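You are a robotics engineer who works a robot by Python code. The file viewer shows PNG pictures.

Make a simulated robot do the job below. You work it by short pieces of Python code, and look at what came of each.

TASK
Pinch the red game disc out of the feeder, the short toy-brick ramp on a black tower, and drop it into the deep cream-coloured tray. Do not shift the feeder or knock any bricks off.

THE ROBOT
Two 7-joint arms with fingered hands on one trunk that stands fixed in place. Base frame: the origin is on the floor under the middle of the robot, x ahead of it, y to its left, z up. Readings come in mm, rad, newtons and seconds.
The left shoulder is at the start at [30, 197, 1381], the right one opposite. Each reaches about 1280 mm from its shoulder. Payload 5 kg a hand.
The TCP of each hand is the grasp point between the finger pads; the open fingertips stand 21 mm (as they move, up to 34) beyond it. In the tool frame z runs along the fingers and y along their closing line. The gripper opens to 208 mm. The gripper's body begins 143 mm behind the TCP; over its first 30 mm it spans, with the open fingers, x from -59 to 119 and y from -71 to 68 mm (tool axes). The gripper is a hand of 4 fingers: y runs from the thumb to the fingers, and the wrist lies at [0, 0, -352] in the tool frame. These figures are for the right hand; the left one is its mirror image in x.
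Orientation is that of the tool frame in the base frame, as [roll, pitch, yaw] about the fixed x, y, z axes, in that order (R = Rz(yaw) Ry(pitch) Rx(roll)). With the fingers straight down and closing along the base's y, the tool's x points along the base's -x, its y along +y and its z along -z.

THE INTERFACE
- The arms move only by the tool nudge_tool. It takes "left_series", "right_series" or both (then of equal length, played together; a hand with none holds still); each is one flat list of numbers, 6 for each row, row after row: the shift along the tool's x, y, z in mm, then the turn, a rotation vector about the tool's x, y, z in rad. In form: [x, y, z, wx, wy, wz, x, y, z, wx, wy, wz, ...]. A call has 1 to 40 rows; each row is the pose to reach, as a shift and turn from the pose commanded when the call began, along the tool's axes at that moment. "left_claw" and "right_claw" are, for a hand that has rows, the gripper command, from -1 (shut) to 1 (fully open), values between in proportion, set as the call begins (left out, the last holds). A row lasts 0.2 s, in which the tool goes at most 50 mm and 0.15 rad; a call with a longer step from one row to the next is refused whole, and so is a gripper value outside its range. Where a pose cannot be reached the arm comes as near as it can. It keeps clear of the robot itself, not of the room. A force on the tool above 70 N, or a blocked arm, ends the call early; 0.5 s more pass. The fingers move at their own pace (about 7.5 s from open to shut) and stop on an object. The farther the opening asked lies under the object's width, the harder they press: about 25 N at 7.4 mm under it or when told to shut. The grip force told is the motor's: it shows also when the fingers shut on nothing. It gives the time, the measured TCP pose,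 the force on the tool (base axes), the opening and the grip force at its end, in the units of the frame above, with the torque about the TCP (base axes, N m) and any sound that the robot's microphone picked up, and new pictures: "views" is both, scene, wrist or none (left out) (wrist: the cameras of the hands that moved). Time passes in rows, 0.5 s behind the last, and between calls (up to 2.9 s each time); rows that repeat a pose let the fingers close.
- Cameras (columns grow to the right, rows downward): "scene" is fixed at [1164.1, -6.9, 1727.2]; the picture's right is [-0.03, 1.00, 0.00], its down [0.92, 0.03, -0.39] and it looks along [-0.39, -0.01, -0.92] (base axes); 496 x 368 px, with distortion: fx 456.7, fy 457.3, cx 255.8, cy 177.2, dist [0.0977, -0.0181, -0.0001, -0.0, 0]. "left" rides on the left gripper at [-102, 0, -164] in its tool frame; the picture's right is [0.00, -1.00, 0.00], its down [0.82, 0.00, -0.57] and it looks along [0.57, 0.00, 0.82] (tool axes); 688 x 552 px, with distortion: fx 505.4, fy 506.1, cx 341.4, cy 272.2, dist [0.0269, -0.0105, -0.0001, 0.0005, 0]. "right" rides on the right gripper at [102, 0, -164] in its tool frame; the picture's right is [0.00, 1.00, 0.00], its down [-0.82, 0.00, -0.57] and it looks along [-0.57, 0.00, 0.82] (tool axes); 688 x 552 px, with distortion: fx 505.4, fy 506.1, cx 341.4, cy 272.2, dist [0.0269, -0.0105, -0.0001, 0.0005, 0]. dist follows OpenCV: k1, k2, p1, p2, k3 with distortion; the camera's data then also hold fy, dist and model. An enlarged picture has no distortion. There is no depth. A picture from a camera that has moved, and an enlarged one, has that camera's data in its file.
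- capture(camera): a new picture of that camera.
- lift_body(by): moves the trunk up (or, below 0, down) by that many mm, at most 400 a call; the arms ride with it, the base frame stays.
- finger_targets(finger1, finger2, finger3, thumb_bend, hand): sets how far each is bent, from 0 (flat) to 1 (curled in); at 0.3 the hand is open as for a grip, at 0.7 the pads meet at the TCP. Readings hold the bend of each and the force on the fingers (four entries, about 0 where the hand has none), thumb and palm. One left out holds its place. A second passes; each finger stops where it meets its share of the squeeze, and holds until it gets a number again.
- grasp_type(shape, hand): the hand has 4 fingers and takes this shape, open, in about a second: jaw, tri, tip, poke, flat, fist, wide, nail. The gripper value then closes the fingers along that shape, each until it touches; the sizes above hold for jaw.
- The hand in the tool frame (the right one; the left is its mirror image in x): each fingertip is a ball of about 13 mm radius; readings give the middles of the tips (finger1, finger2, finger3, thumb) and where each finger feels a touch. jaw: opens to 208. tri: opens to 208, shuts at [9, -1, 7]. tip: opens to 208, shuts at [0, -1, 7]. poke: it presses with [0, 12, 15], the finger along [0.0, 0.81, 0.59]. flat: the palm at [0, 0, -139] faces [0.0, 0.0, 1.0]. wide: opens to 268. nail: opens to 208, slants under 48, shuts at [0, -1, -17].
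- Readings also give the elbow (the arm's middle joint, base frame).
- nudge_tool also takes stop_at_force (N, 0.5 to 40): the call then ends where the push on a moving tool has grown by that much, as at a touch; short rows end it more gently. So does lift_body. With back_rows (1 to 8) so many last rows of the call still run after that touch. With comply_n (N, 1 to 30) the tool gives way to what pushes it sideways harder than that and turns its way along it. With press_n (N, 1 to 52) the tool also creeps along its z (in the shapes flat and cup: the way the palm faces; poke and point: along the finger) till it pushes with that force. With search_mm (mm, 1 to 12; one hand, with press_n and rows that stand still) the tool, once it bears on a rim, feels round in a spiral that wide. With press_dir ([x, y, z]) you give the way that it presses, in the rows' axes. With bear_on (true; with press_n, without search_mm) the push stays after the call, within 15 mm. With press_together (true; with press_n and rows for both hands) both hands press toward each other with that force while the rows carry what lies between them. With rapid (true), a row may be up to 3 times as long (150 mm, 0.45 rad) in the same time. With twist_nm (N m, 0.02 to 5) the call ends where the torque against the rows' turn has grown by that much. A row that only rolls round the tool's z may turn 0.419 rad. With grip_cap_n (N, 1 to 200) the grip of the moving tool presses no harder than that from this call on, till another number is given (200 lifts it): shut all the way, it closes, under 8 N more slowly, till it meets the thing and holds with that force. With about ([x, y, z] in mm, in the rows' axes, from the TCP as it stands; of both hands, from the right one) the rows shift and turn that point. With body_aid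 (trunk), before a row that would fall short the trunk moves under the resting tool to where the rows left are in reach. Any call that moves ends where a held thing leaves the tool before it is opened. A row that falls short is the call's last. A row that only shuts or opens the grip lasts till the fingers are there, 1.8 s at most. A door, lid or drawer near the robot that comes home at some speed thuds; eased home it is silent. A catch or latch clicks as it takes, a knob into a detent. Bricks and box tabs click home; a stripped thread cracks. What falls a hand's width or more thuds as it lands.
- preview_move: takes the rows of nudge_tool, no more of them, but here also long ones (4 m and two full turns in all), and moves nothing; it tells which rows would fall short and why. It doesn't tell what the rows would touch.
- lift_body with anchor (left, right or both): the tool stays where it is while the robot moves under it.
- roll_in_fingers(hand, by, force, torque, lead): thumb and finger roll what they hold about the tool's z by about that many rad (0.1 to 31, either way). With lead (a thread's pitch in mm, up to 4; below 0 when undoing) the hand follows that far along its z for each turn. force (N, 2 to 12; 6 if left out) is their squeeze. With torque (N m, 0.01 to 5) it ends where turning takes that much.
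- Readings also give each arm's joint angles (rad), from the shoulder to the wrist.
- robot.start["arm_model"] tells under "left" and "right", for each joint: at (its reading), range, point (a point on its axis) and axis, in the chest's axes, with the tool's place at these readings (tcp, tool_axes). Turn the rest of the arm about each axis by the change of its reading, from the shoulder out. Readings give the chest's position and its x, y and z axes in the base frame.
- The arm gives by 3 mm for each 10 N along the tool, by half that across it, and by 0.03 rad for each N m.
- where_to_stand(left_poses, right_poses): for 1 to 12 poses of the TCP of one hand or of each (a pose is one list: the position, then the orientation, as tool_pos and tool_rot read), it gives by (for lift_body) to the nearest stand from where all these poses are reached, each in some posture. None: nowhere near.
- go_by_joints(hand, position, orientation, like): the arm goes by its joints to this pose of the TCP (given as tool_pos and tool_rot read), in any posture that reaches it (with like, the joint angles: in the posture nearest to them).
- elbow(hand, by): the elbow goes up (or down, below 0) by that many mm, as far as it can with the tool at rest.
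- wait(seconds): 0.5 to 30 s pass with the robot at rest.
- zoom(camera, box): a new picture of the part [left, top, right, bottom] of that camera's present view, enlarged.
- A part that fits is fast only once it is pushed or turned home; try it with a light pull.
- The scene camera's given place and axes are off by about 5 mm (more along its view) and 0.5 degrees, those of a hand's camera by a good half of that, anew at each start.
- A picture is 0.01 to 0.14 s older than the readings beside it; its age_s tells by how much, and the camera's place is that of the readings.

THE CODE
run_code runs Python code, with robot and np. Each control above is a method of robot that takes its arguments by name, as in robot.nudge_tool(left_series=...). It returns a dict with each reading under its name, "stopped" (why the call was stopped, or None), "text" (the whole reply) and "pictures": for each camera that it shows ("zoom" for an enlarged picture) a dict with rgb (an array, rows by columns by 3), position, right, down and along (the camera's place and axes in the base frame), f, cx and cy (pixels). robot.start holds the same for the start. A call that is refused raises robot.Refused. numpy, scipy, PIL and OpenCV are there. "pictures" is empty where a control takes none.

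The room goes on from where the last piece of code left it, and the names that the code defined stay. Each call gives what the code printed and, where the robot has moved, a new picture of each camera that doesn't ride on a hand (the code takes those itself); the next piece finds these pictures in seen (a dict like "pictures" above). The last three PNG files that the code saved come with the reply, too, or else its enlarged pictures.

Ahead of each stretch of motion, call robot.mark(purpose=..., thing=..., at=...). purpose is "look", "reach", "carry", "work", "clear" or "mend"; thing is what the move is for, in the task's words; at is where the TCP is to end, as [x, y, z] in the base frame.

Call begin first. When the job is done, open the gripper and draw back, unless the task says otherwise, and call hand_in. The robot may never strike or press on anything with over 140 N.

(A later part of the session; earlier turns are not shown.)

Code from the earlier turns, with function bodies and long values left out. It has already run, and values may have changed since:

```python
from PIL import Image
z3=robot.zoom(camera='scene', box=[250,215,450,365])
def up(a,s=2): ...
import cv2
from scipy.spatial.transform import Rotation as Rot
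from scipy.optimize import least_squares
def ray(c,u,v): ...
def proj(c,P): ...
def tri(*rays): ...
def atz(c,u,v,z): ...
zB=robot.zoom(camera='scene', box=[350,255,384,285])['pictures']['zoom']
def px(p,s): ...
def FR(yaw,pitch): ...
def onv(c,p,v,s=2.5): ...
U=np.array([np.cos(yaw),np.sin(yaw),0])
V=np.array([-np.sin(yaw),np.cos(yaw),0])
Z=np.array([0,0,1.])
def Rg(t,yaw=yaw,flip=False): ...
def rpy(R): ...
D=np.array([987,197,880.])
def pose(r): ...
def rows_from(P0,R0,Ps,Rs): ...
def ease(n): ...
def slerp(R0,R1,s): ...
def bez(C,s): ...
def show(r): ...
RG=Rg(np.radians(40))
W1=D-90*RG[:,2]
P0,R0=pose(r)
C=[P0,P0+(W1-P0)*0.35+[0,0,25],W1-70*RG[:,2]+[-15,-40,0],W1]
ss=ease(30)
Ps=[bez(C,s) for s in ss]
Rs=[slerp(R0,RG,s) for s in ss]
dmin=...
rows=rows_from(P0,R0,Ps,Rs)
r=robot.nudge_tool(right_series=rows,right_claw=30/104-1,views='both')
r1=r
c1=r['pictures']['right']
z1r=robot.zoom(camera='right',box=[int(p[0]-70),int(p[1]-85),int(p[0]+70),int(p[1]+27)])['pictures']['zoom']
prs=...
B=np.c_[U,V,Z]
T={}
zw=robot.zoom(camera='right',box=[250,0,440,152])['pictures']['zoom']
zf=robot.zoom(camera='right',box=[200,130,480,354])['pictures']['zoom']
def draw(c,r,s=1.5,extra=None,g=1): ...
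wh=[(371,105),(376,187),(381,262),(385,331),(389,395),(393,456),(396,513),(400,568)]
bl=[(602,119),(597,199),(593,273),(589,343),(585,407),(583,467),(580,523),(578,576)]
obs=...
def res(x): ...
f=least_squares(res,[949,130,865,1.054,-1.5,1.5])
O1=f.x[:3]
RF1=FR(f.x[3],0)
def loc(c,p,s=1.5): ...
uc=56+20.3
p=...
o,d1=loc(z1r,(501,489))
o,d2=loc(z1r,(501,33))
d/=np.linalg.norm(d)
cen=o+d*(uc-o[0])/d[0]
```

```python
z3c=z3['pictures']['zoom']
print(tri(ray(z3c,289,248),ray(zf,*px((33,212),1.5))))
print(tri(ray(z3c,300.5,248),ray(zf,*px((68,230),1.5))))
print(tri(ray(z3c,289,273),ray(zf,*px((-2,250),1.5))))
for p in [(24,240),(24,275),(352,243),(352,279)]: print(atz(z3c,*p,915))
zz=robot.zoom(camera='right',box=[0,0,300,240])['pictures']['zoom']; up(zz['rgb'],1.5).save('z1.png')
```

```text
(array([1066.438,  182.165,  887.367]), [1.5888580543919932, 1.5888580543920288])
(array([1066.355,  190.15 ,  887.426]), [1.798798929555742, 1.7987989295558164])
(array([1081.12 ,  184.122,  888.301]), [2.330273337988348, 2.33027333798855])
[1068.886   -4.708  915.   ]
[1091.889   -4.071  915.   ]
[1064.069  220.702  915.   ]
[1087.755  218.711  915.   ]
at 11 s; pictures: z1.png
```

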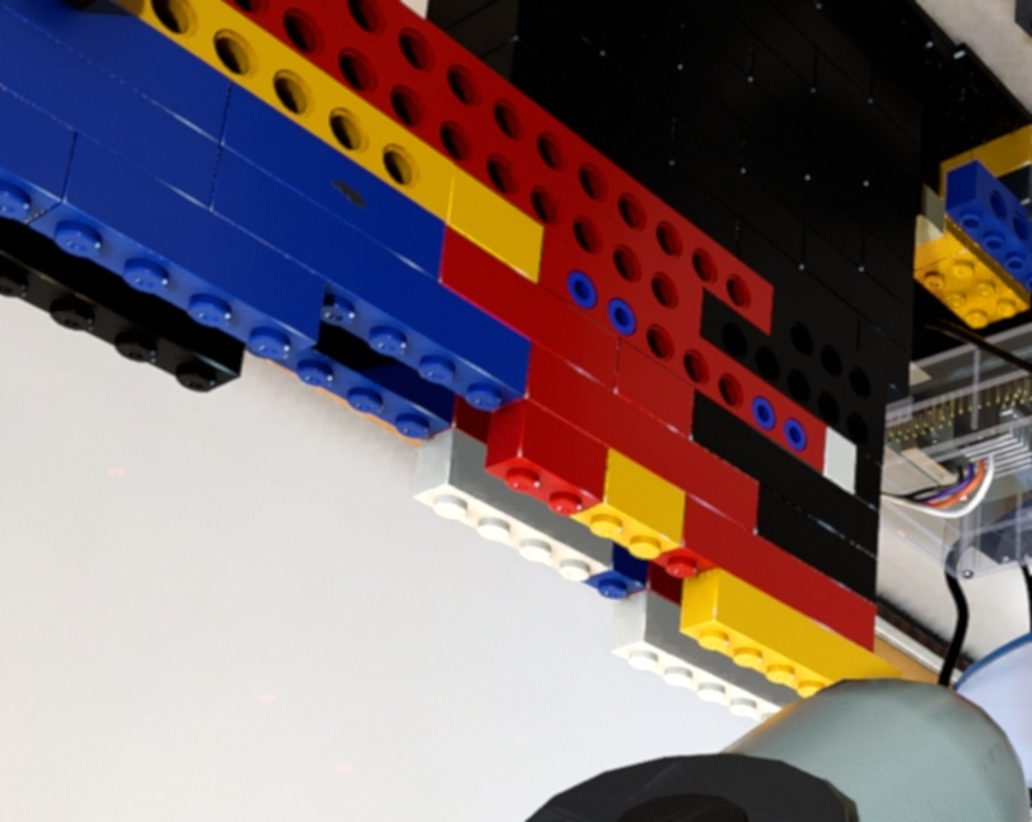

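```python
robot.mark(purpose='reach',thing='red game disc',at=[991.0,201.5,858.0])
r=robot.grasp_type(shape='nail',hand='right')
P0,R0=pose(r)
yaw=1.048
U=np.array([np.cos(yaw),np.sin(yaw),0]); V=np.array([-np.sin(yaw),np.cos(yaw),0]); B=np.c_[U,V,Z]
RG=Rg(np.radians(40),yaw)
DC=RF1@cen+O1
W2=P0+40*U-42*Z; W2=W2+V*(V@(DC-W2)+0.4)
ss=ease(30)**1.5
r=robot.nudge_tool(right_series=rows_from(P0,R0,[P0+(W2-P0)*s for s in ss],[slerp(R0,RG,s) for s in ss]),right_claw=22/104-1,views='both'); show(r)
r2=r; c2=r['pictures']['right']; up(c2['rgb'],1.5).save('r.png'); print(W2)
zf2=robot.zoom(camera='right',box=[220,120,470,320])['pictures']['zoom']; draw(zf2,r2).save('z1.png')
zs2=robot.zoom(camera='scene',box=[285,215,405,325])['pictures']['zoom']; draw(zs2,r2,2.2).save('z2.png')
```

```text
stopped: None
time_s: 21.7
left_tool_pos: [695.9, 268.9, 1072.4]
right_tool_pos: [980.0, 181.2, 907.7]
right_tool_rot: [-3.137, 0.694, -2.09]
right_force: [-0.4, 0.8, -0.5]
right_torque: [-0.03, 0.02, -0.02]
right_gripper_width: 22.3
right_grip_force: 0.2
right_shape: nail
right_bend: [0.0, 0.71, 0.0, 0.56]
right_finger forces: [0.0, 0.0, 0.1, 0.1, 0.1, 0.0]
right_fingertips: [[37.2, 164.2, -20.4], [-0.2, 22.8, -15.6], [-37.2, 163.9, -20.4], [-0.6, -27.0, -18.6]]
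right_joint angles: [0.044, 1.234, 0.565, 0.99, -0.492, 0.648, -2.274]
right_elbow: [493.8, -237.3, 1296.1]
right joints allow a turn about the tool's z of: [6.109, -0.873]
trunk travel left (down, up): [-33.0, 457.0]
chest position: [4.7, 1.7, 1178.5]
chest axes: [[1.0, 0.0, -0.0049], [0.0, 1.0, -0.0009], [0.0049, 0.0009, 1.0]]
[978.865 181.046 907.3  ]
at 22 s; pictures: scene, r.png, z1.png, z2.png
```

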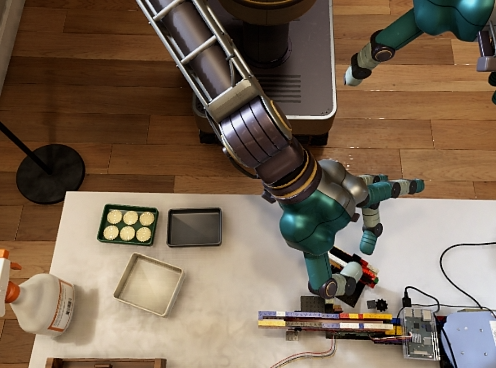

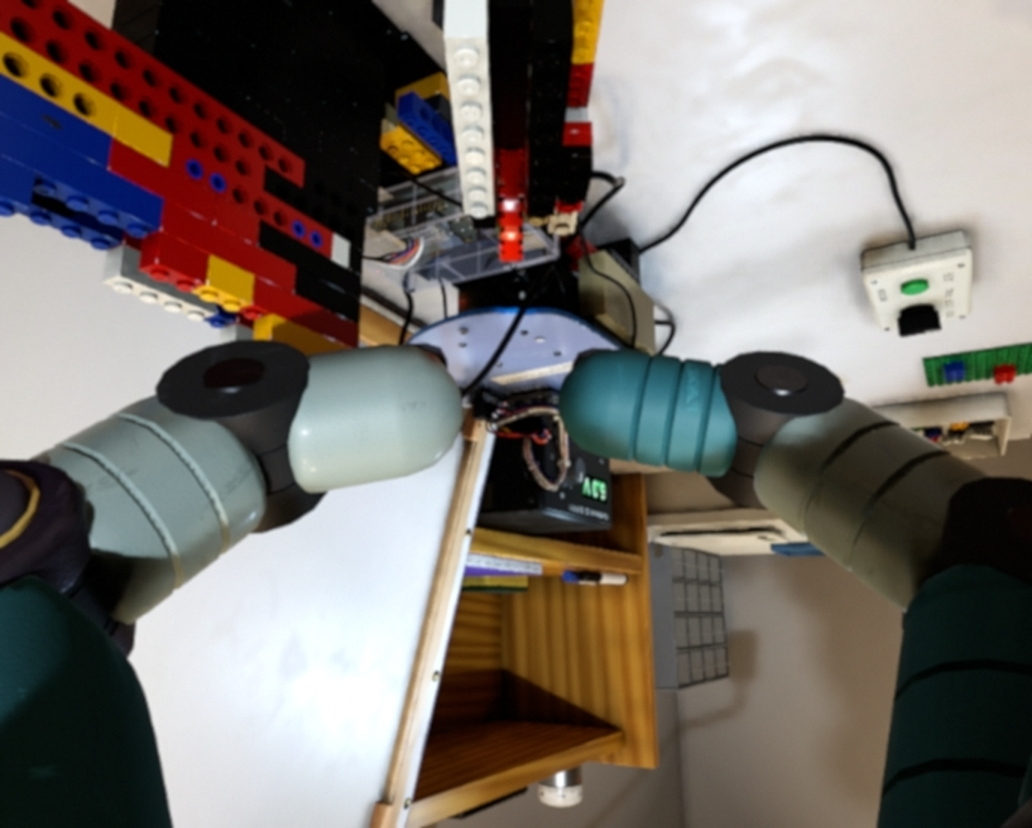

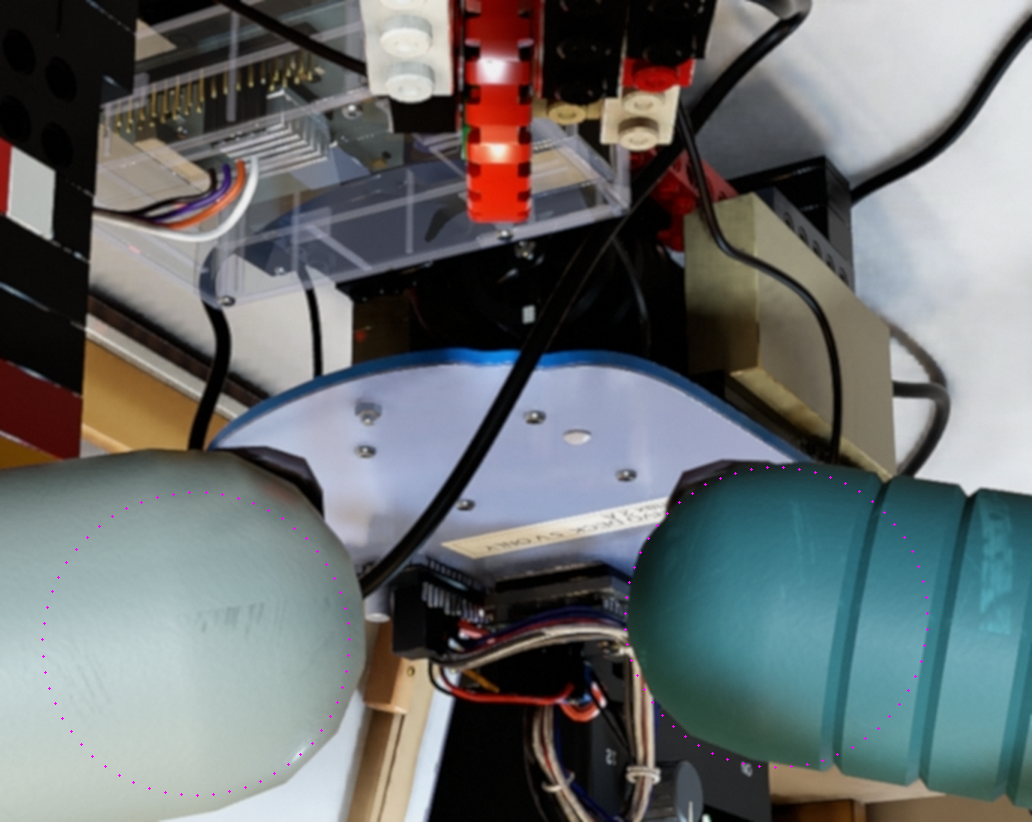

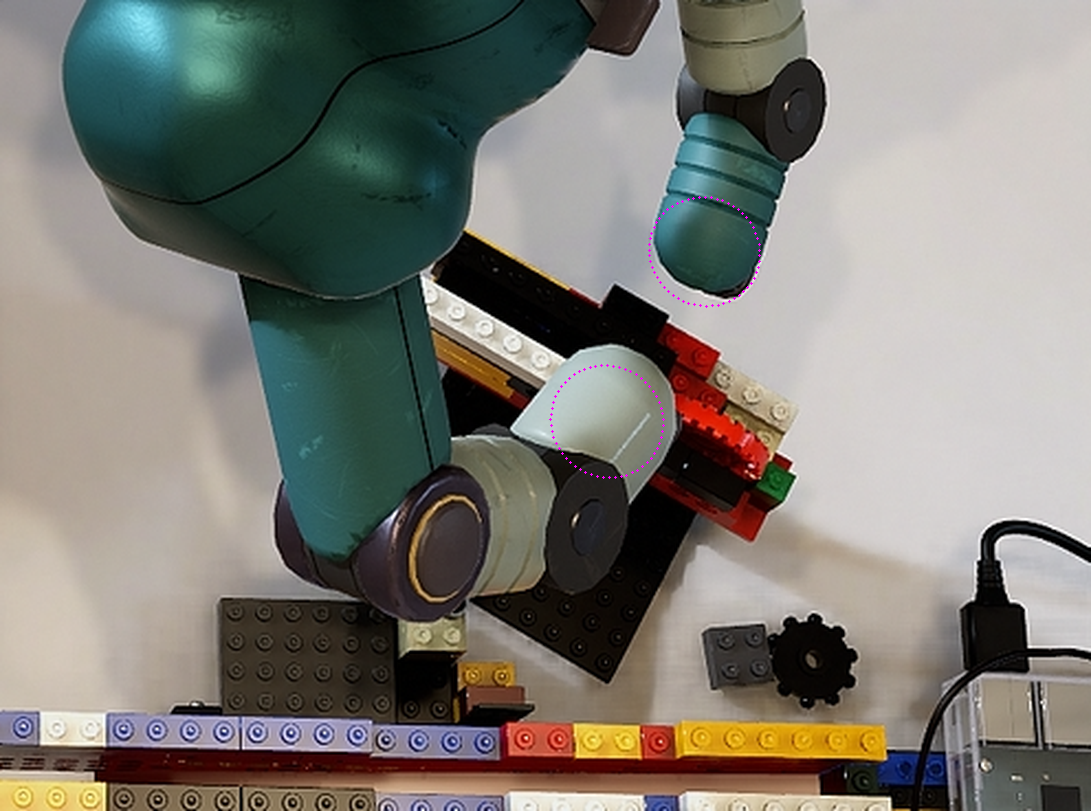

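```python
zg2=robot.zoom(camera='right',box=[255,22,450,178])['pictures']['zoom']
model=np.array([[8*i-1.33,-8,0] for i in range(8)]+[[8*i,8,0] for i in range(8)]+[[88.5,16,-12.8],[80.5,16,-12.8],[88.5,8,-16],[64.5,16,-6.4],[48.5,16,0],[40.5,16,0]],float)
th=np.linspace(0,2*np.pi,50)
disc=np.vstack([np.c_[76.3+15.75*np.cos(th),np.full(50,v),-14.33+15.75*np.sin(th)] for v in (-3,3.95)])
def W(q,O=None,R=None): return np.atleast_2d(q)@(RF1 if R is None else R).T+(O1 if O is None else O)
draw(zg2,r2,1.5,W(np.vstack([model,disc])),0.6).save('z1.png')
print(atz(zs2,*px((420,618),2.2),950), atz(zs2,*px((540,722),2.2),878), atz(zs2,*px((700,722),2.2),886))
print('knuckle2',tri(ray(zs2,*px((385,530),2.2)),ray(c2,*px((30,560),1.5))))
zt=robot.zoom(camera='right',box=[270,215,410,327])['pictures']['zoom']; draw(zt,r2,1.5,None,0.6).save('z2.png')
zs=robot.zoom(camera='scene',box=[335,225,395,290])['pictures']['zoom']; draw(zs,r2,2.2,None,0.7).save('z3.png')
```

```text
[1048.61   108.325  950.   ] [1061.545  147.136  878.   ] [1061.359  183.838  886.   ]
knuckle2 (array([1031.407,   98.944,  958.314]), [1.050023878428196, 1.0500238784281621])
at 22 s; pictures: z1.png, z2.png, z3.png
```

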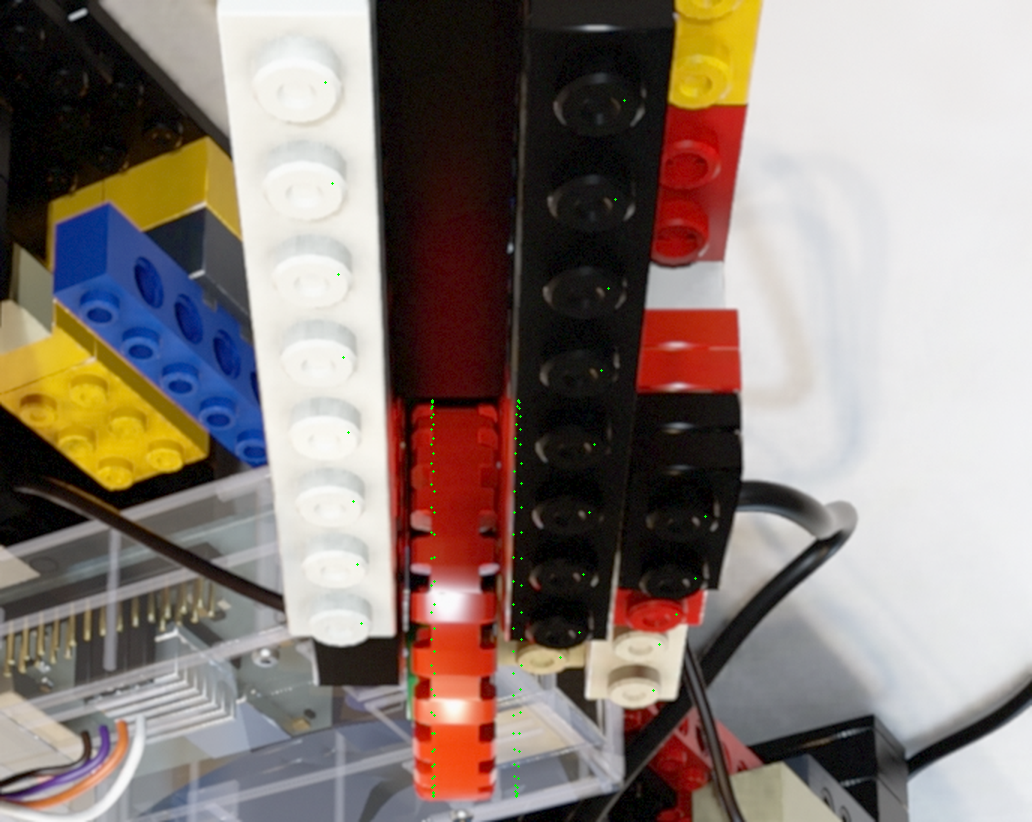

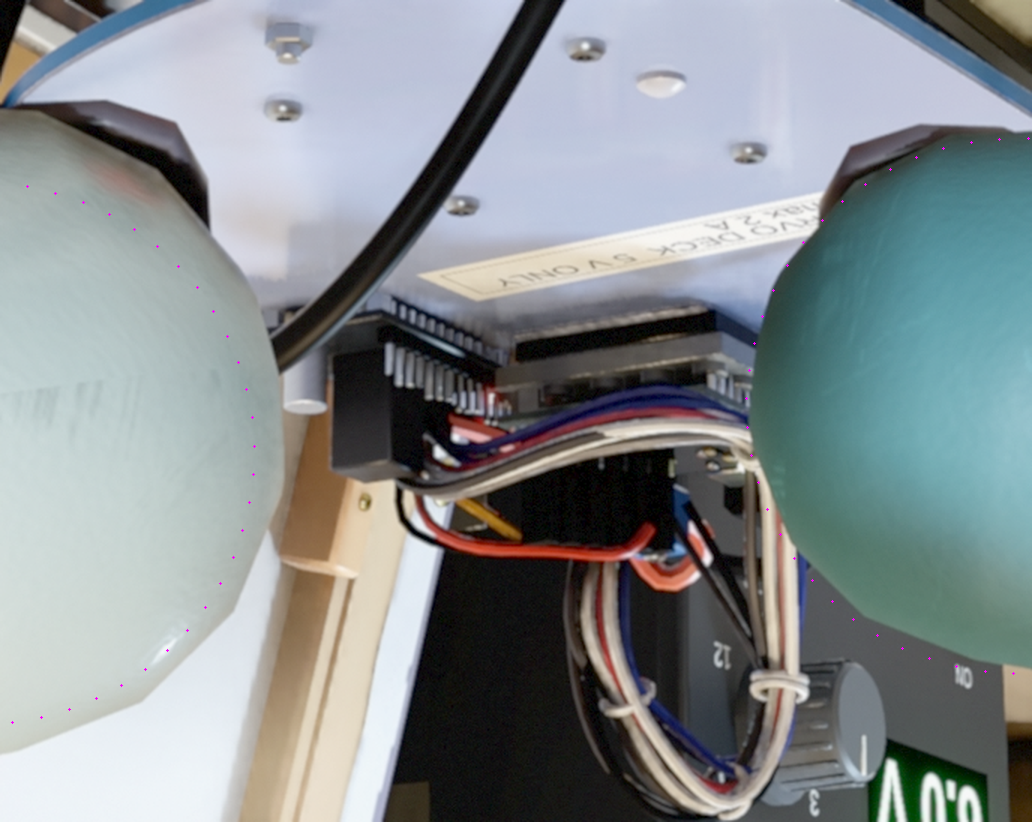

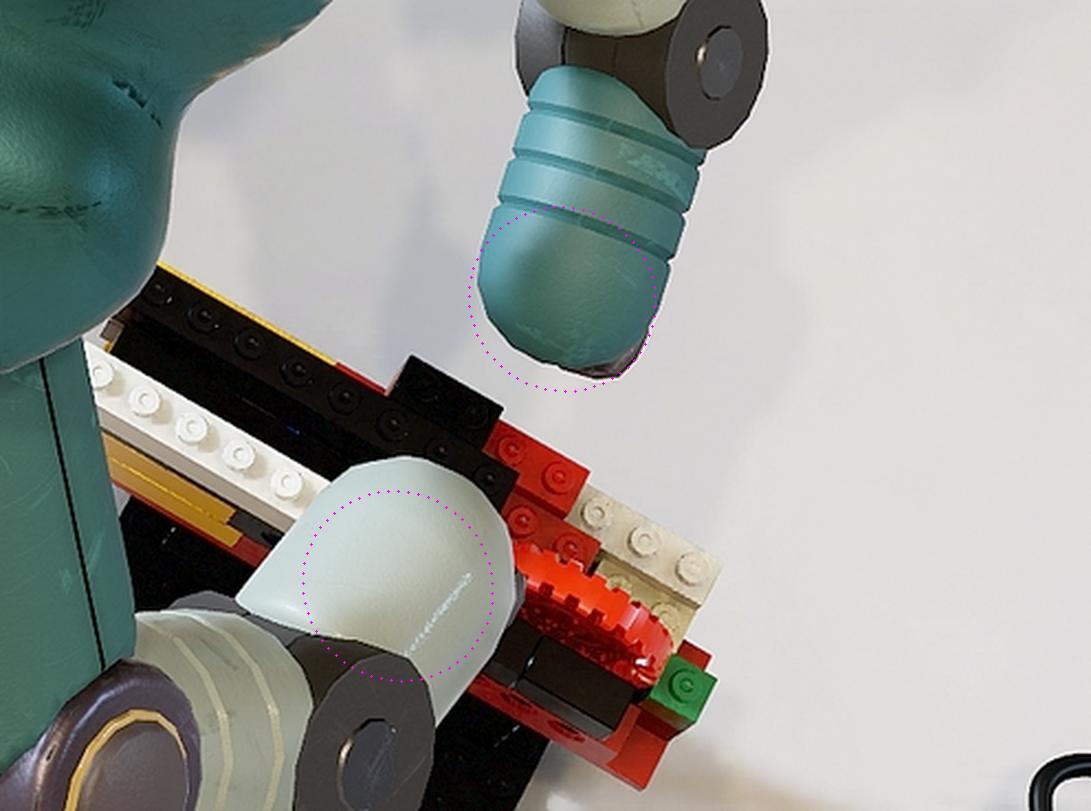

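```python
al=np.array([-0.5724,0,0.82]); al/=np.linalg.norm(al); dn=np.array([-al[2],0,al[0]])
def toolcam(c):
    d=dict(c); d['position']=np.array([102,0,-164.])+3.6*al+0.4*dn; d['along']=al; d['down']=dn; d['right']=np.array([0,1.,0]); return d
def fit_tool(obs,Rtool,x0):
    Rn=Rtool.T@FR(1.048,0)
    def res(x):
        R=Rn@Rot.from_rotvec(x[3:]).as_matrix(); out=[]
        for c,p,o in obs: out+=list((proj(toolcam(c),R@np.array(o,float)+x[:3])[0]-p)/c['f']*1500)
        return np.r_[out,x[3:]/[0.004,0.004,0.01]]
    f=least_squares(res,np.r_[x0,0,0,0]); print('fit',f.x,'max res',np.abs(f.fun).max())
    return f.x[:3],Rn@Rot.from_rotvec(f.x[3:]).as_matrix()
pp=[(296,92),(304,192),(311,282),(318,363),(325,438),(330,505),(336,569),(340,627),(600,108),(591,205),(584,294),(578,375),(573,448),(567,516),(562,577),(559,634),(634,692),(639,646),(541,659),(654,616),(672,581),(682,520)]
Ot,Rt=fit_tool([(zg2,px(p,1.5),o) for p,o in zip(pp,model)],RG,RG.T@(O1-W2))
toF=lambda q: Rt.T@(np.array(q,float)-Ot)
def locT(c,p,s=1.5):
    o,d=ray(toolcam(c),*px(p,s)); return toF(o),Rt.T@d
for p in [(411,610),(498,610),(414,770),(495,770)]:
    o,d=locT(zg2,p); print(p,o+d*((63 if p[1]<700 else 75)-o[0])/d[0])
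o,d1=locT(zg2,(455,799)); o,d2=locT(zg2,(455,404)); d=(d1+d2); d/=np.linalg.norm(d); cen2=o+d*(76.4-o[0])/d[0]; print('centre',cen2,np.linalg.norm(np.cross(cen2-o,d1)))
for p,zz_ in [((283,440),-18.6),((752,400),-15.6)]:
    o,d=ray(toolcam(zt),*px(p,1.5)); q=o+d*(0-o[0])/d[0]; print('apex',q,toF(q))
print('finger',toF([0,22.8,-15.6]),'thumb',toF([0,-27,-18.6]),'tcp',toF([0,0,0]))
print(Rt.T)
# scene-camera check along the ramp
b56=atz(zs,*px((490,478),2.2),866)
for n,p,q in (('finger',(573,276),[0,22.8,-15.6]),('thumb',(404,567),[0,-27,-18.6])):
    print(n,B.T@(atz(zs,*px(p,2.2),866+toF(q)[2])-b56)+[56,8,0])
```

```text
fit [70.621 -0.516 -6.457 -0.004  0.002 -0.002] max res 1.430542388516263
(411, 610) [63.    -2.909 -6.104]
(498, 610) [63.     3.777 -6.086]
(414, 770) [75.    -2.839  1.368]
(495, 770) [75.     3.678  1.386]
centre [ 76.4     0.52  -14.216] 15.698354159595098
apex [  0.    -11.309 -20.205] [ 45.195 -10.917  55.956]
apex [  0.     10.654 -16.932] [47.253 11.062 53.541]
finger [48.083 23.213 52.571] thumb [ 46.264 -26.6    54.665] tcp [58.182  0.485 40.545]
[[-0.765 -0.002  0.644]
 [ 0.001  1.     0.005]
 [-0.644  0.004 -0.765]]
finger [48.838 24.331 52.571]
thumb [ 47.047 -26.395  54.665]
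at 22 s; pictures: none, as the robot has not moved
```

```python
RFb=FR(1.048,0); Ob=b56-RFb@np.array([56,8,0.])   # feeder frame as the scene camera sees it
def t2s(q): return RFb@(toF(q)+[0.7,0.6,0])+Ob
def resk(x):
    return np.r_[proj(toolcam(c2),[x[2],x[0],x[1]])[0]-px((233,376),1.5), proj(zs2,t2s([-x[2],x[0],x[1]]))[0]-px((588,526),2.2)]
k1=least_squares(resk,[-60,-25,17]); print(k1.x,k1.fun)
k2=least_squares(lambda x:proj(zs2,t2s([-k1.x[2]-1.5,x[0],x[1]]))[0]-px((447,546),2.2),[-100,-60]); print(k2.x)
def cyl(y,z,r,hw): return np.array([[x,y+r*np.cos(t),z+r*np.sin(t)] for x in np.linspace(-hw,hw,5) for t in np.linspace(0,6.28,40)])
a=np.array([0,*k1.x[:2]]); b=np.array([0,*k2.x]); e=(b-a)/np.linalg.norm(b-a); n=np.cross(e,[1,0,0])
link=np.array([a+(b-a)*s+17*(np.cos(t)*n+np.sin(t)*np.array([1,0,0])) for s in np.linspace(0.2,0.8,5) for t in np.linspace(0,6.28,30)])
parts={'k1':cyl(*k1.x[:2],16.5,k1.x[2]-1),'k2':cyl(*k2.x,18,k1.x[2]),'link':link}
draw(zs2,r2,2.2,np.array([t2s(q) for q in np.vstack(list(parts.values()))])).save('z1.png')
def clear(shiftF,ang):
    piv=np.array([0,-1,-17.]); Rr=Rot.from_rotvec([ang,0,0]).as_matrix(); out={}
    for k,Q in parts.items():
        Pw=np.array([t2s(Rr@(q-piv)+piv) for q in Q])+RFb@shiftF
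        top=np.where(Pw[:,1]>174,888,np.where(Pw[:,1]>132,879,870))
        out[k]=round(float(np.hypot(np.maximum(1061.3-Pw[:,0],0),np.maximum(Pw[:,2]-top,0)).min()),1)
    return out
for ang in (-0.04,0,0.04): print(ang,clear(np.array([31.9,0.4,-51.6]),ang))
```

```text
[-58.375 -26.841  14.475] [ 0.096 -1.108 -1.594 -0.664]
[-86.566 -69.514]
-0.04 {'k1': 5.4, 'k2': 11.0, 'link': 5.1}
0 {'k1': 6.5, 'k2': 14.6, 'link': 7.3}
0.04 {'k1': 7.8, 'k2': 19.6, 'link': 9.7}
at 22 s; pictures: z1.png
```

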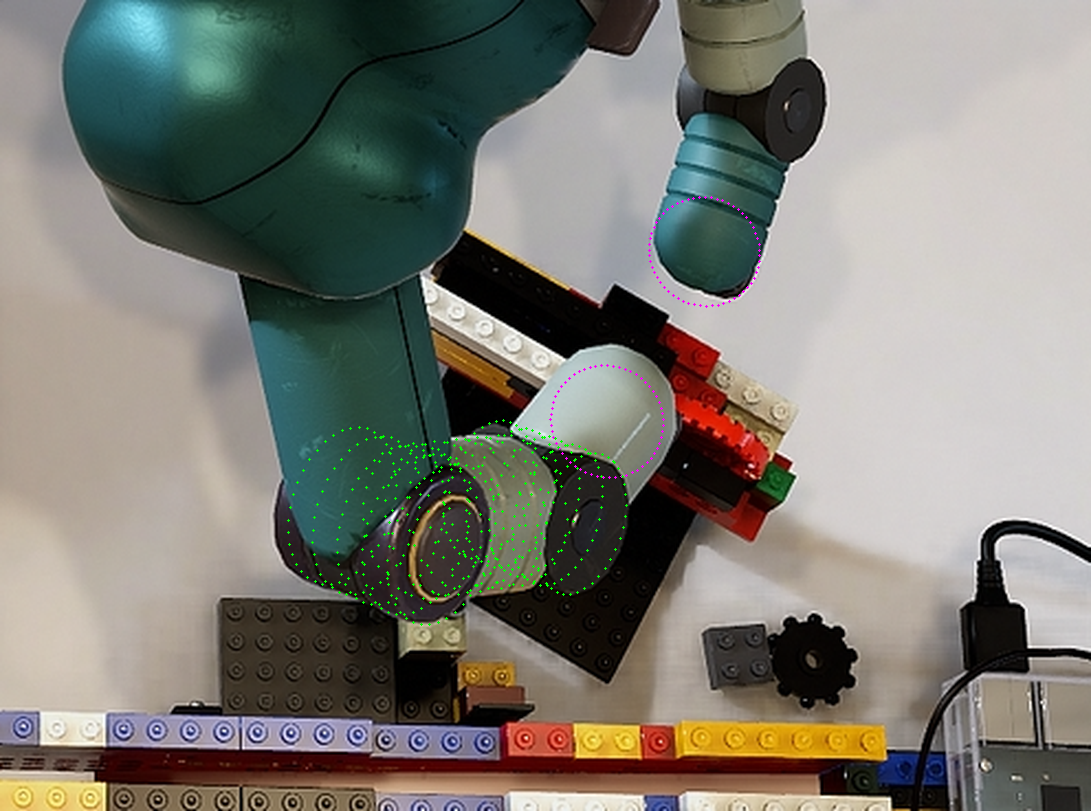

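```python
piv=np.array([0,-0.4,-17.])
def moveF(C,ang=0,n=12,**kw):
    rows=[]
    for s in ease(n):
        Rr=Rot.from_rotvec([ang*s,0,0]).as_matrix()
        rows+=list(Rt@bez(C,s)+piv-Rr@piv)+[ang*s,0,0]
    rows=[float(x) for x in rows]
    t=robot.preview_move(right_series=rows)['text']; print(t); assert 'every row' in t
    return robot.nudge_tool(right_series=rows,**kw)
r=moveF([[0,0,0],[29,0.4,-24],[31.6,0.4,-44]],ang=-0.03,n=14,right_claw=16/104-1,stop_at_force=3,views='both'); show(r)
r3=r; c3=r['pictures']['right']; up(c3['rgb'],1.5).save('r.png')
zg3=robot.zoom(camera='right',box=[255,150,430,290])['pictures']['zoom']; up((255*(zg3['rgb']/255.)**0.6).astype(np.uint8),1.5).save('z1.png')
zs3=robot.zoom(camera='scene',box=[318,235,418,325])['pictures']['zoom']; up((255*(zs3['rgb']/255.)**0.7).astype(np.uint8),2.2).save('z2.png')
```

```text
every row is in reach
right fingertips at the last pose, as now bent (base frame): [[830.0, 251.0, 859.0], [969.0, 211.0, 876.0], [858.0, 300.0, 906.0], [1012.0, 185.0, 878.0]]
stopped: None
time_s: 25.1
left_tool_pos: [695.9, 269.0, 1072.4]
right_tool_pos: [994.2, 209.1, 863.5]
right_tool_rot: [3.117, 0.698, -2.09]
right_force: [0.2, 1.0, -0.8]
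right_torque: [0.01, 0.01, -0.01]
right_gripper_width: 15.6
right_grip_force: 0.0
right_shape: nail
right_bend: [0.0, 0.72, 0.0, 0.58]
right_finger forces: [0.1, 0.0, 0.0, 0.1, 0.1, 0.1]
right_fingertips: [[37.2, 164.2, -20.4], [-0.1, 20.4, -15.9], [-37.2, 163.9, -20.4], [-0.2, -24.3, -18.7]]
right_joint angles: [0.009, 1.37, 0.59, 0.808, -0.483, 0.707, -2.34]
right_elbow: [504.0, -201.5, 1244.3]
right joints allow a turn about the tool's z of: [5.934, -0.698]
trunk travel left (down, up): [-33.0, 457.0]
chest position: [4.7, 1.8, 1178.5]
chest axes: [[1.0, 0.0, -0.0049], [0.0, 1.0, -0.0011], [0.0049, 0.0011, 1.0]]
at 25 s; pictures: scene, r.png, z1.png, z2.png
```

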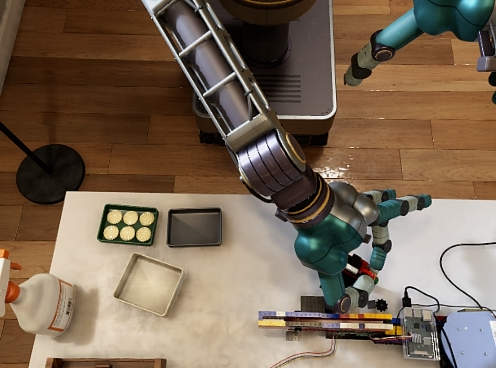

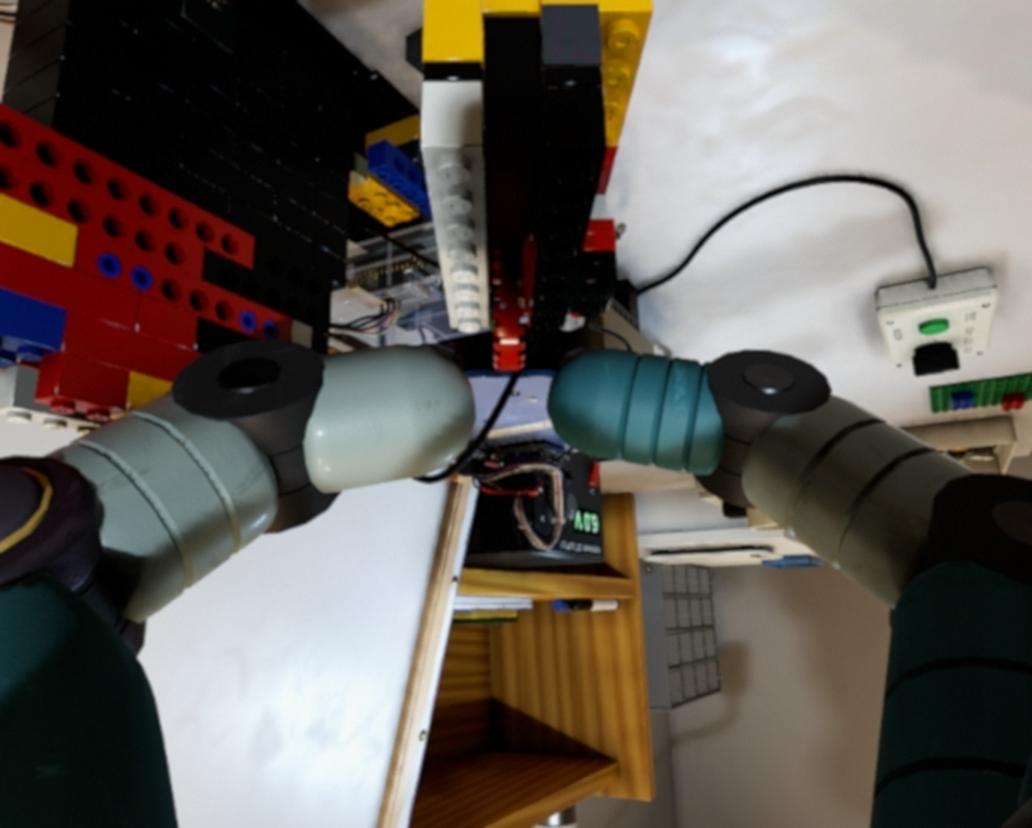

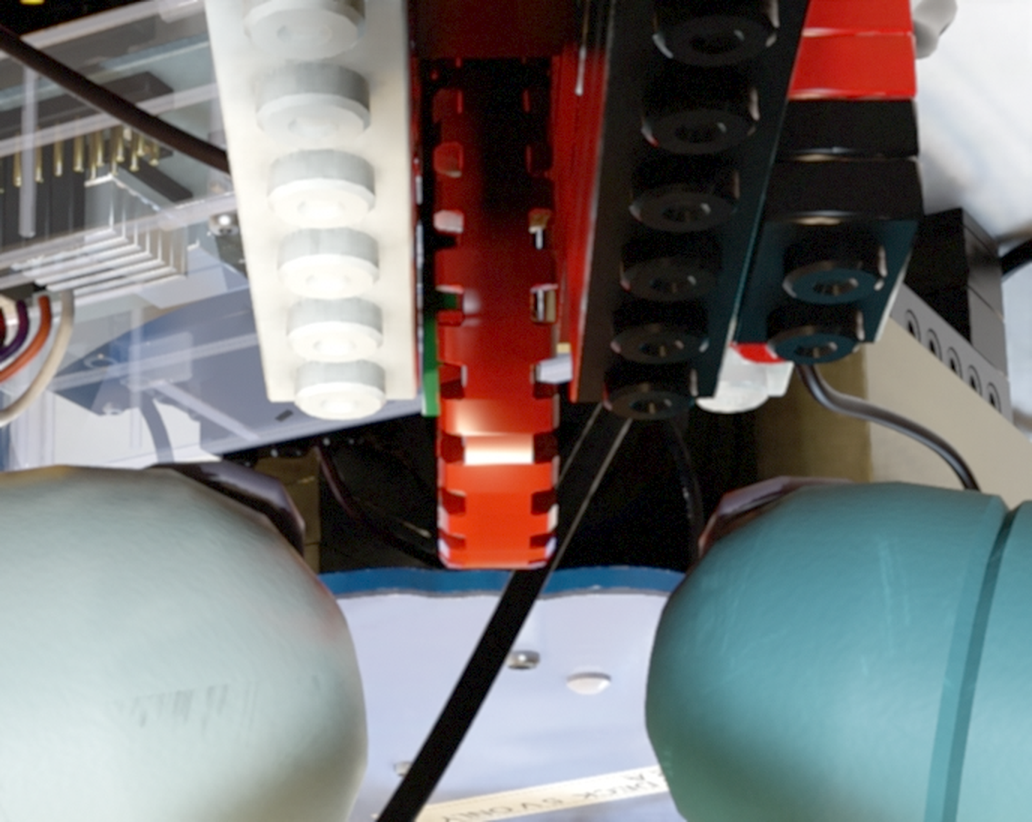

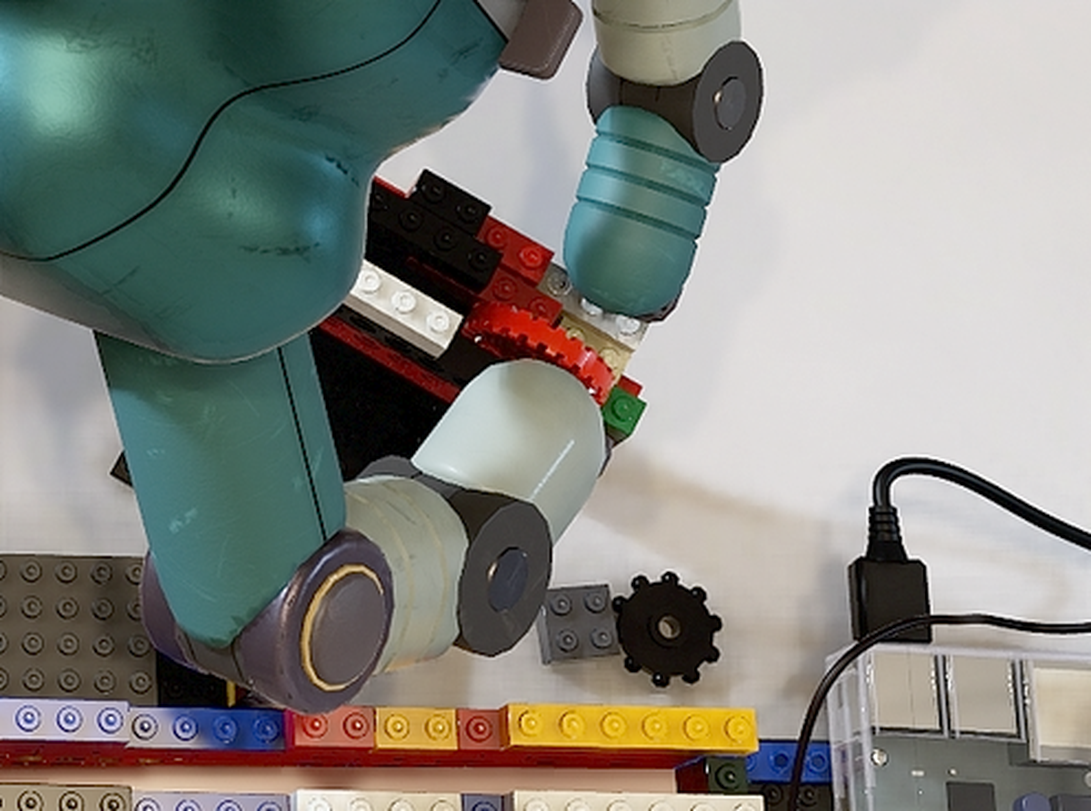

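```python
RG3=RG@Rot.from_rotvec([-0.03,0,0]).as_matrix()
ob=[((341,403),model[7]),((335,344),model[6]),((329,279),model[5]),((322,207),model[4]),((313,125),model[3]),((650,406),model[15]),((659,347),model[14]),((671,283),model[13]),((685,211),model[12]),((699,131),model[11]),((715,42),model[10]),((816,350),model[20]),((834,287),model[21])]
Ot,Rt=fit_tool([(zg3,px(p,1.5),o) for p,o in ob],RG3,Ot)
for p in [(439,520),(557,520)]:
    o,d=locT(zg3,p); print(p,o+d*(73-o[0])/d[0])
o,d=locT(zg3,(497,569)); q=o+d*(76.4-o[0])/d[0]; print('disc centre w',q[2]-15.72/d[0],q)
for p in [(367,735),(646,705),(304,535),(703,535)]:
    o,d=ray(toolcam(zg3),*px(p,1.5)); q=o+d*(0-o[0])/d[0]; print('apex',q,toF(q))
ft=r3['right_fingertips']
print('finger',toF(ft[1]),'thumb',toF(ft[3]))
b56n=atz(zs3,*px((481,257),2.2),866); print(b56n,b56)
for n,p,q in (('finger',(630,252),ft[1]),('thumb',(528,438),ft[3])):
    print(n,B.T@(atz(zs3,*px(p,2.2),866+toF(q)[2])-b56n)+[56,8,0])
# tile top height
o,d=locT(zg3,(415,413)); print(o+d*(92-o[0])/d[0])
```

```text
fit [ 66.641   0.38  -60.6    -0.004   0.002  -0.001] max res 1.8931422947216152
(439, 520) [73.    -2.985  0.283]
(557, 520) [73.     3.831  0.417]
disc centre w -14.288801007887272 [76.4    0.371  2.226]
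apex [  0.     -8.276 -20.346] [77.06  -7.412 11.962]
apex [  0.      8.025 -17.287] [78.699  8.982 10.059]
apex [  0.    -13.19    1.878] [ 91.477 -11.58   -5.15 ]
apex [ 0.    12.401  1.878] [90.957 13.997 -4.469]
finger [79.418 21.396  9.393] thumb [ 78.599 -23.373  10.407]
[969.215 183.968 866.   ] [969.334 184.202 866.   ]
finger [80.887 22.156  9.393]
thumb [ 79.819 -23.235  10.407]
[ 92.     -4.314 -13.541]
at 25 s; pictures: none, as the robot has not moved
```

```python
r=moveF([[0,0,0],[0,-0.4,-8.3]],n=8,stop_at_force=1.5,views='wrist'); show(r)
r4=r
zg4=robot.zoom(camera='right',box=[255,165,430,305])['pictures']['zoom']; up((255*(zg4['rgb']/255.)**0.6).astype(np.uint8),1.5).save('z1.png')
zs4=robot.zoom(camera='scene',box=[318,235,418,325])['pictures']['zoom']; up((255*(zs4['rgb']/255.)**0.7).astype(np.uint8),2.2).save('z2.png')
```

```text
every row is in reach
right fingertips at the last pose, as now bent (base frame): [[830.0, 251.0, 850.0], [971.0, 210.0, 867.0], [858.0, 300.0, 898.0], [1010.0, 187.0, 869.0]]
stopped: stopped in row 8 (right hand): the force on the tool changed by as much as was asked; the commanded pose now lies on the row's line, as far along as the tool got
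time_s: 27.3
left_tool_pos: [695.8, 269.0, 1072.5]
right_tool_pos: [995.3, 209.2, 855.6]
right_tool_rot: [3.117, 0.694, -2.09]
right_force: [0.9, -0.1, 2.6]
right_torque: [-0.03, -0.01, 0.02]
right_gripper_width: 15.7
right_grip_force: 0.1
right_shape: nail
right_bend: [0.0, 0.72, 0.0, 0.58]
right_finger forces: [0.0, 0.0, 0.0, 0.0, 2.5, 0.1]
right_fingertips: [[37.2, 164.2, -20.4], [-0.1, 20.4, -15.9], [-37.2, 163.9, -20.4], [-0.2, -22.4, -17.7]]
right_touch: [-, -, -, [8.4, -13.3, -2.8]]
right_joint angles: [0.01, 1.379, 0.588, 0.806, -0.483, 0.7, -2.346]
right_elbow: [508.3, -196.1, 1241.3]
right joints allow a turn about the tool's z of: [5.934, -0.698]
trunk travel left (down, up): [-33.0, 457.0]
chest position: [4.5, 1.8, 1178.5]
chest axes: [[1.0, 0.0, -0.0048], [0.0, 1.0, -0.001], [0.0048, 0.001, 1.0]]
stopped in row 8 (right hand): the force on the tool changed by as much as was asked; the commanded pose now lies on the row's line, as far along as the tool got
at 27 s; pictures: scene, z1.png, z2.png
```

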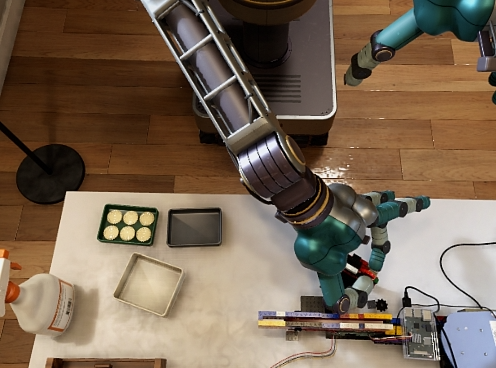

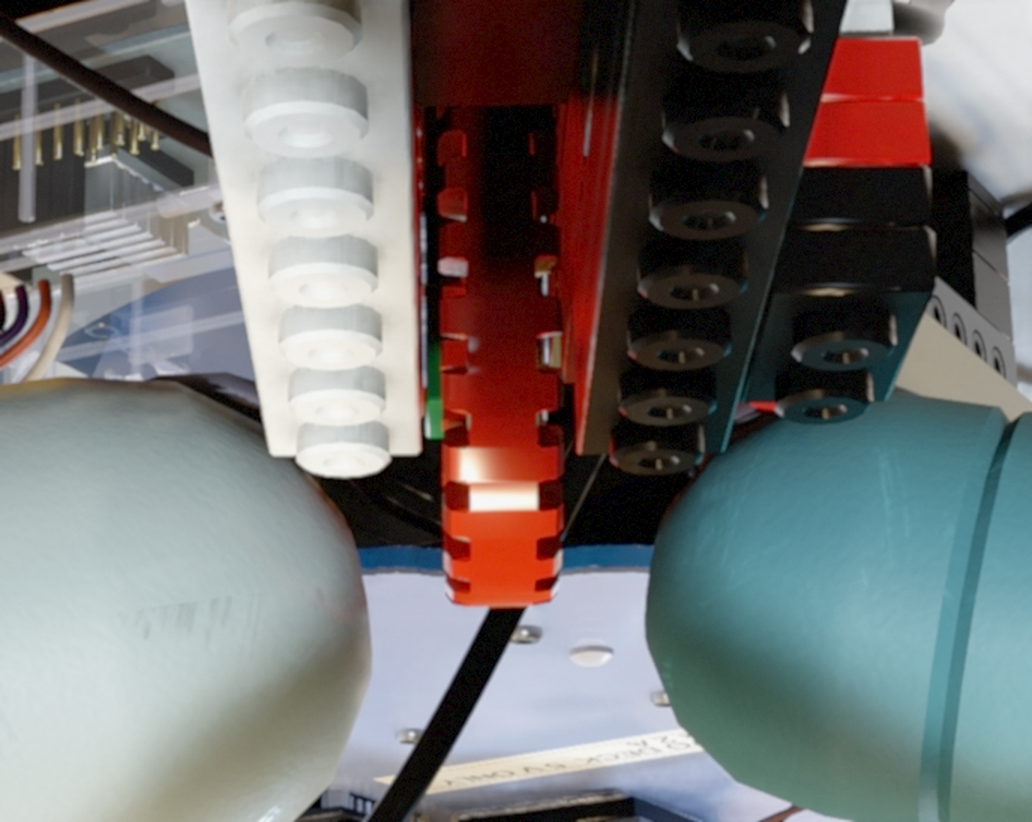

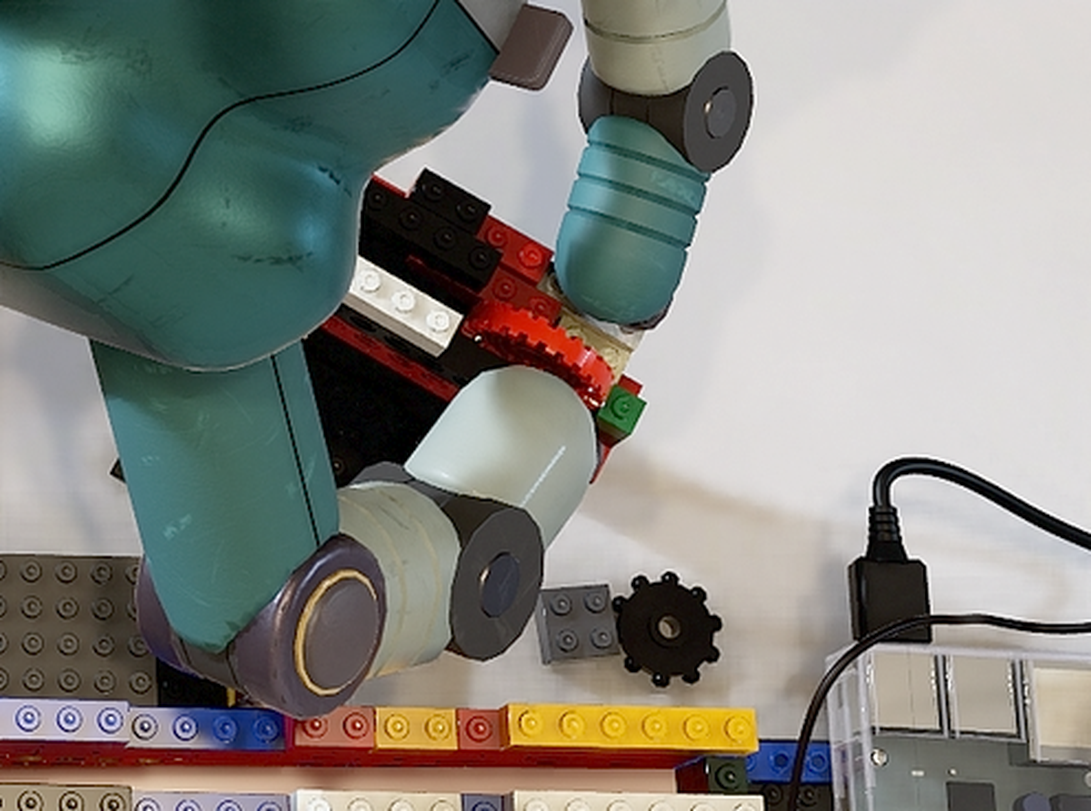

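```python
upT=Rt@np.array([0,0,1.])
r=robot.nudge_tool(right_series=[float(x) for x in list(1.1*upT)+[0,0,0]]); print(r['right_force'],r['right_finger forces'],r['right_tool_pos'])
if max(r['right_finger forces'])<0.7:
    r=robot.nudge_tool(right_series=[0.]*6*4,right_claw=-1,grip_cap_n=5,views='wrist'); show(r)
r5=r
zg5=robot.zoom(camera='right',box=[255,165,430,305])['pictures']['zoom']; up((255*(zg5['rgb']/255.)**0.6).astype(np.uint8),1.5).save('z1.png')
zs5=robot.zoom(camera='scene',box=[318,235,418,325])['pictures']['zoom']; up((255*(zs5['rgb']/255.)**0.7).astype(np.uint8),2.2).save('z2.png')
```

```text
[0.8, 0.1, 0.2] [0.0, 0.0, 0.0, 0.1, 0.2, 0.0] [994.2, 209.5, 857.7]
stopped: None
time_s: 29.5
left_tool_pos: [695.9, 269.0, 1072.4]
right_tool_pos: [994.2, 209.7, 857.8]
right_tool_rot: [3.117, 0.694, -2.09]
right_force: [0.4, -1.0, -0.4]
right_mean force: [0.03, -0.03, 0.11]
right_torque: [-0.01, 0.02, 0.0]
right_gripper_width: 3.3
right_grip_force: 5.4
right_shape: nail
right_bend: [0.19, 0.74, 0.19, 0.85]
right_finger forces: [0.0, 3.8, 0.2, 0.1, 3.8, 0.1]
right_fingertips: [[37.1, 134.0, 0.9], [-1.0, 12.8, -16.1], [-36.7, 133.6, 0.8], [-0.7, -16.8, -19.2]]
right_touch: [-, [1.1, 2.9, -15.5], -, [0.3, -3.8, -17.4]]
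right_joint angles: [0.012, 1.375, 0.588, 0.812, -0.483, 0.698, -2.344]
right_elbow: [507.3, -199.2, 1239.1]
right joints allow a turn about the tool's z of: [5.934, -0.698]
trunk travel left (down, up): [-33.0, 457.0]
chest position: [4.7, 1.8, 1178.5]
chest axes: [[1.0, 0.0, -0.0049], [0.0, 1.0, -0.001], [0.0049, 0.001, 1.0]]
at 30 s; pictures: scene, z1.png, z2.png
```

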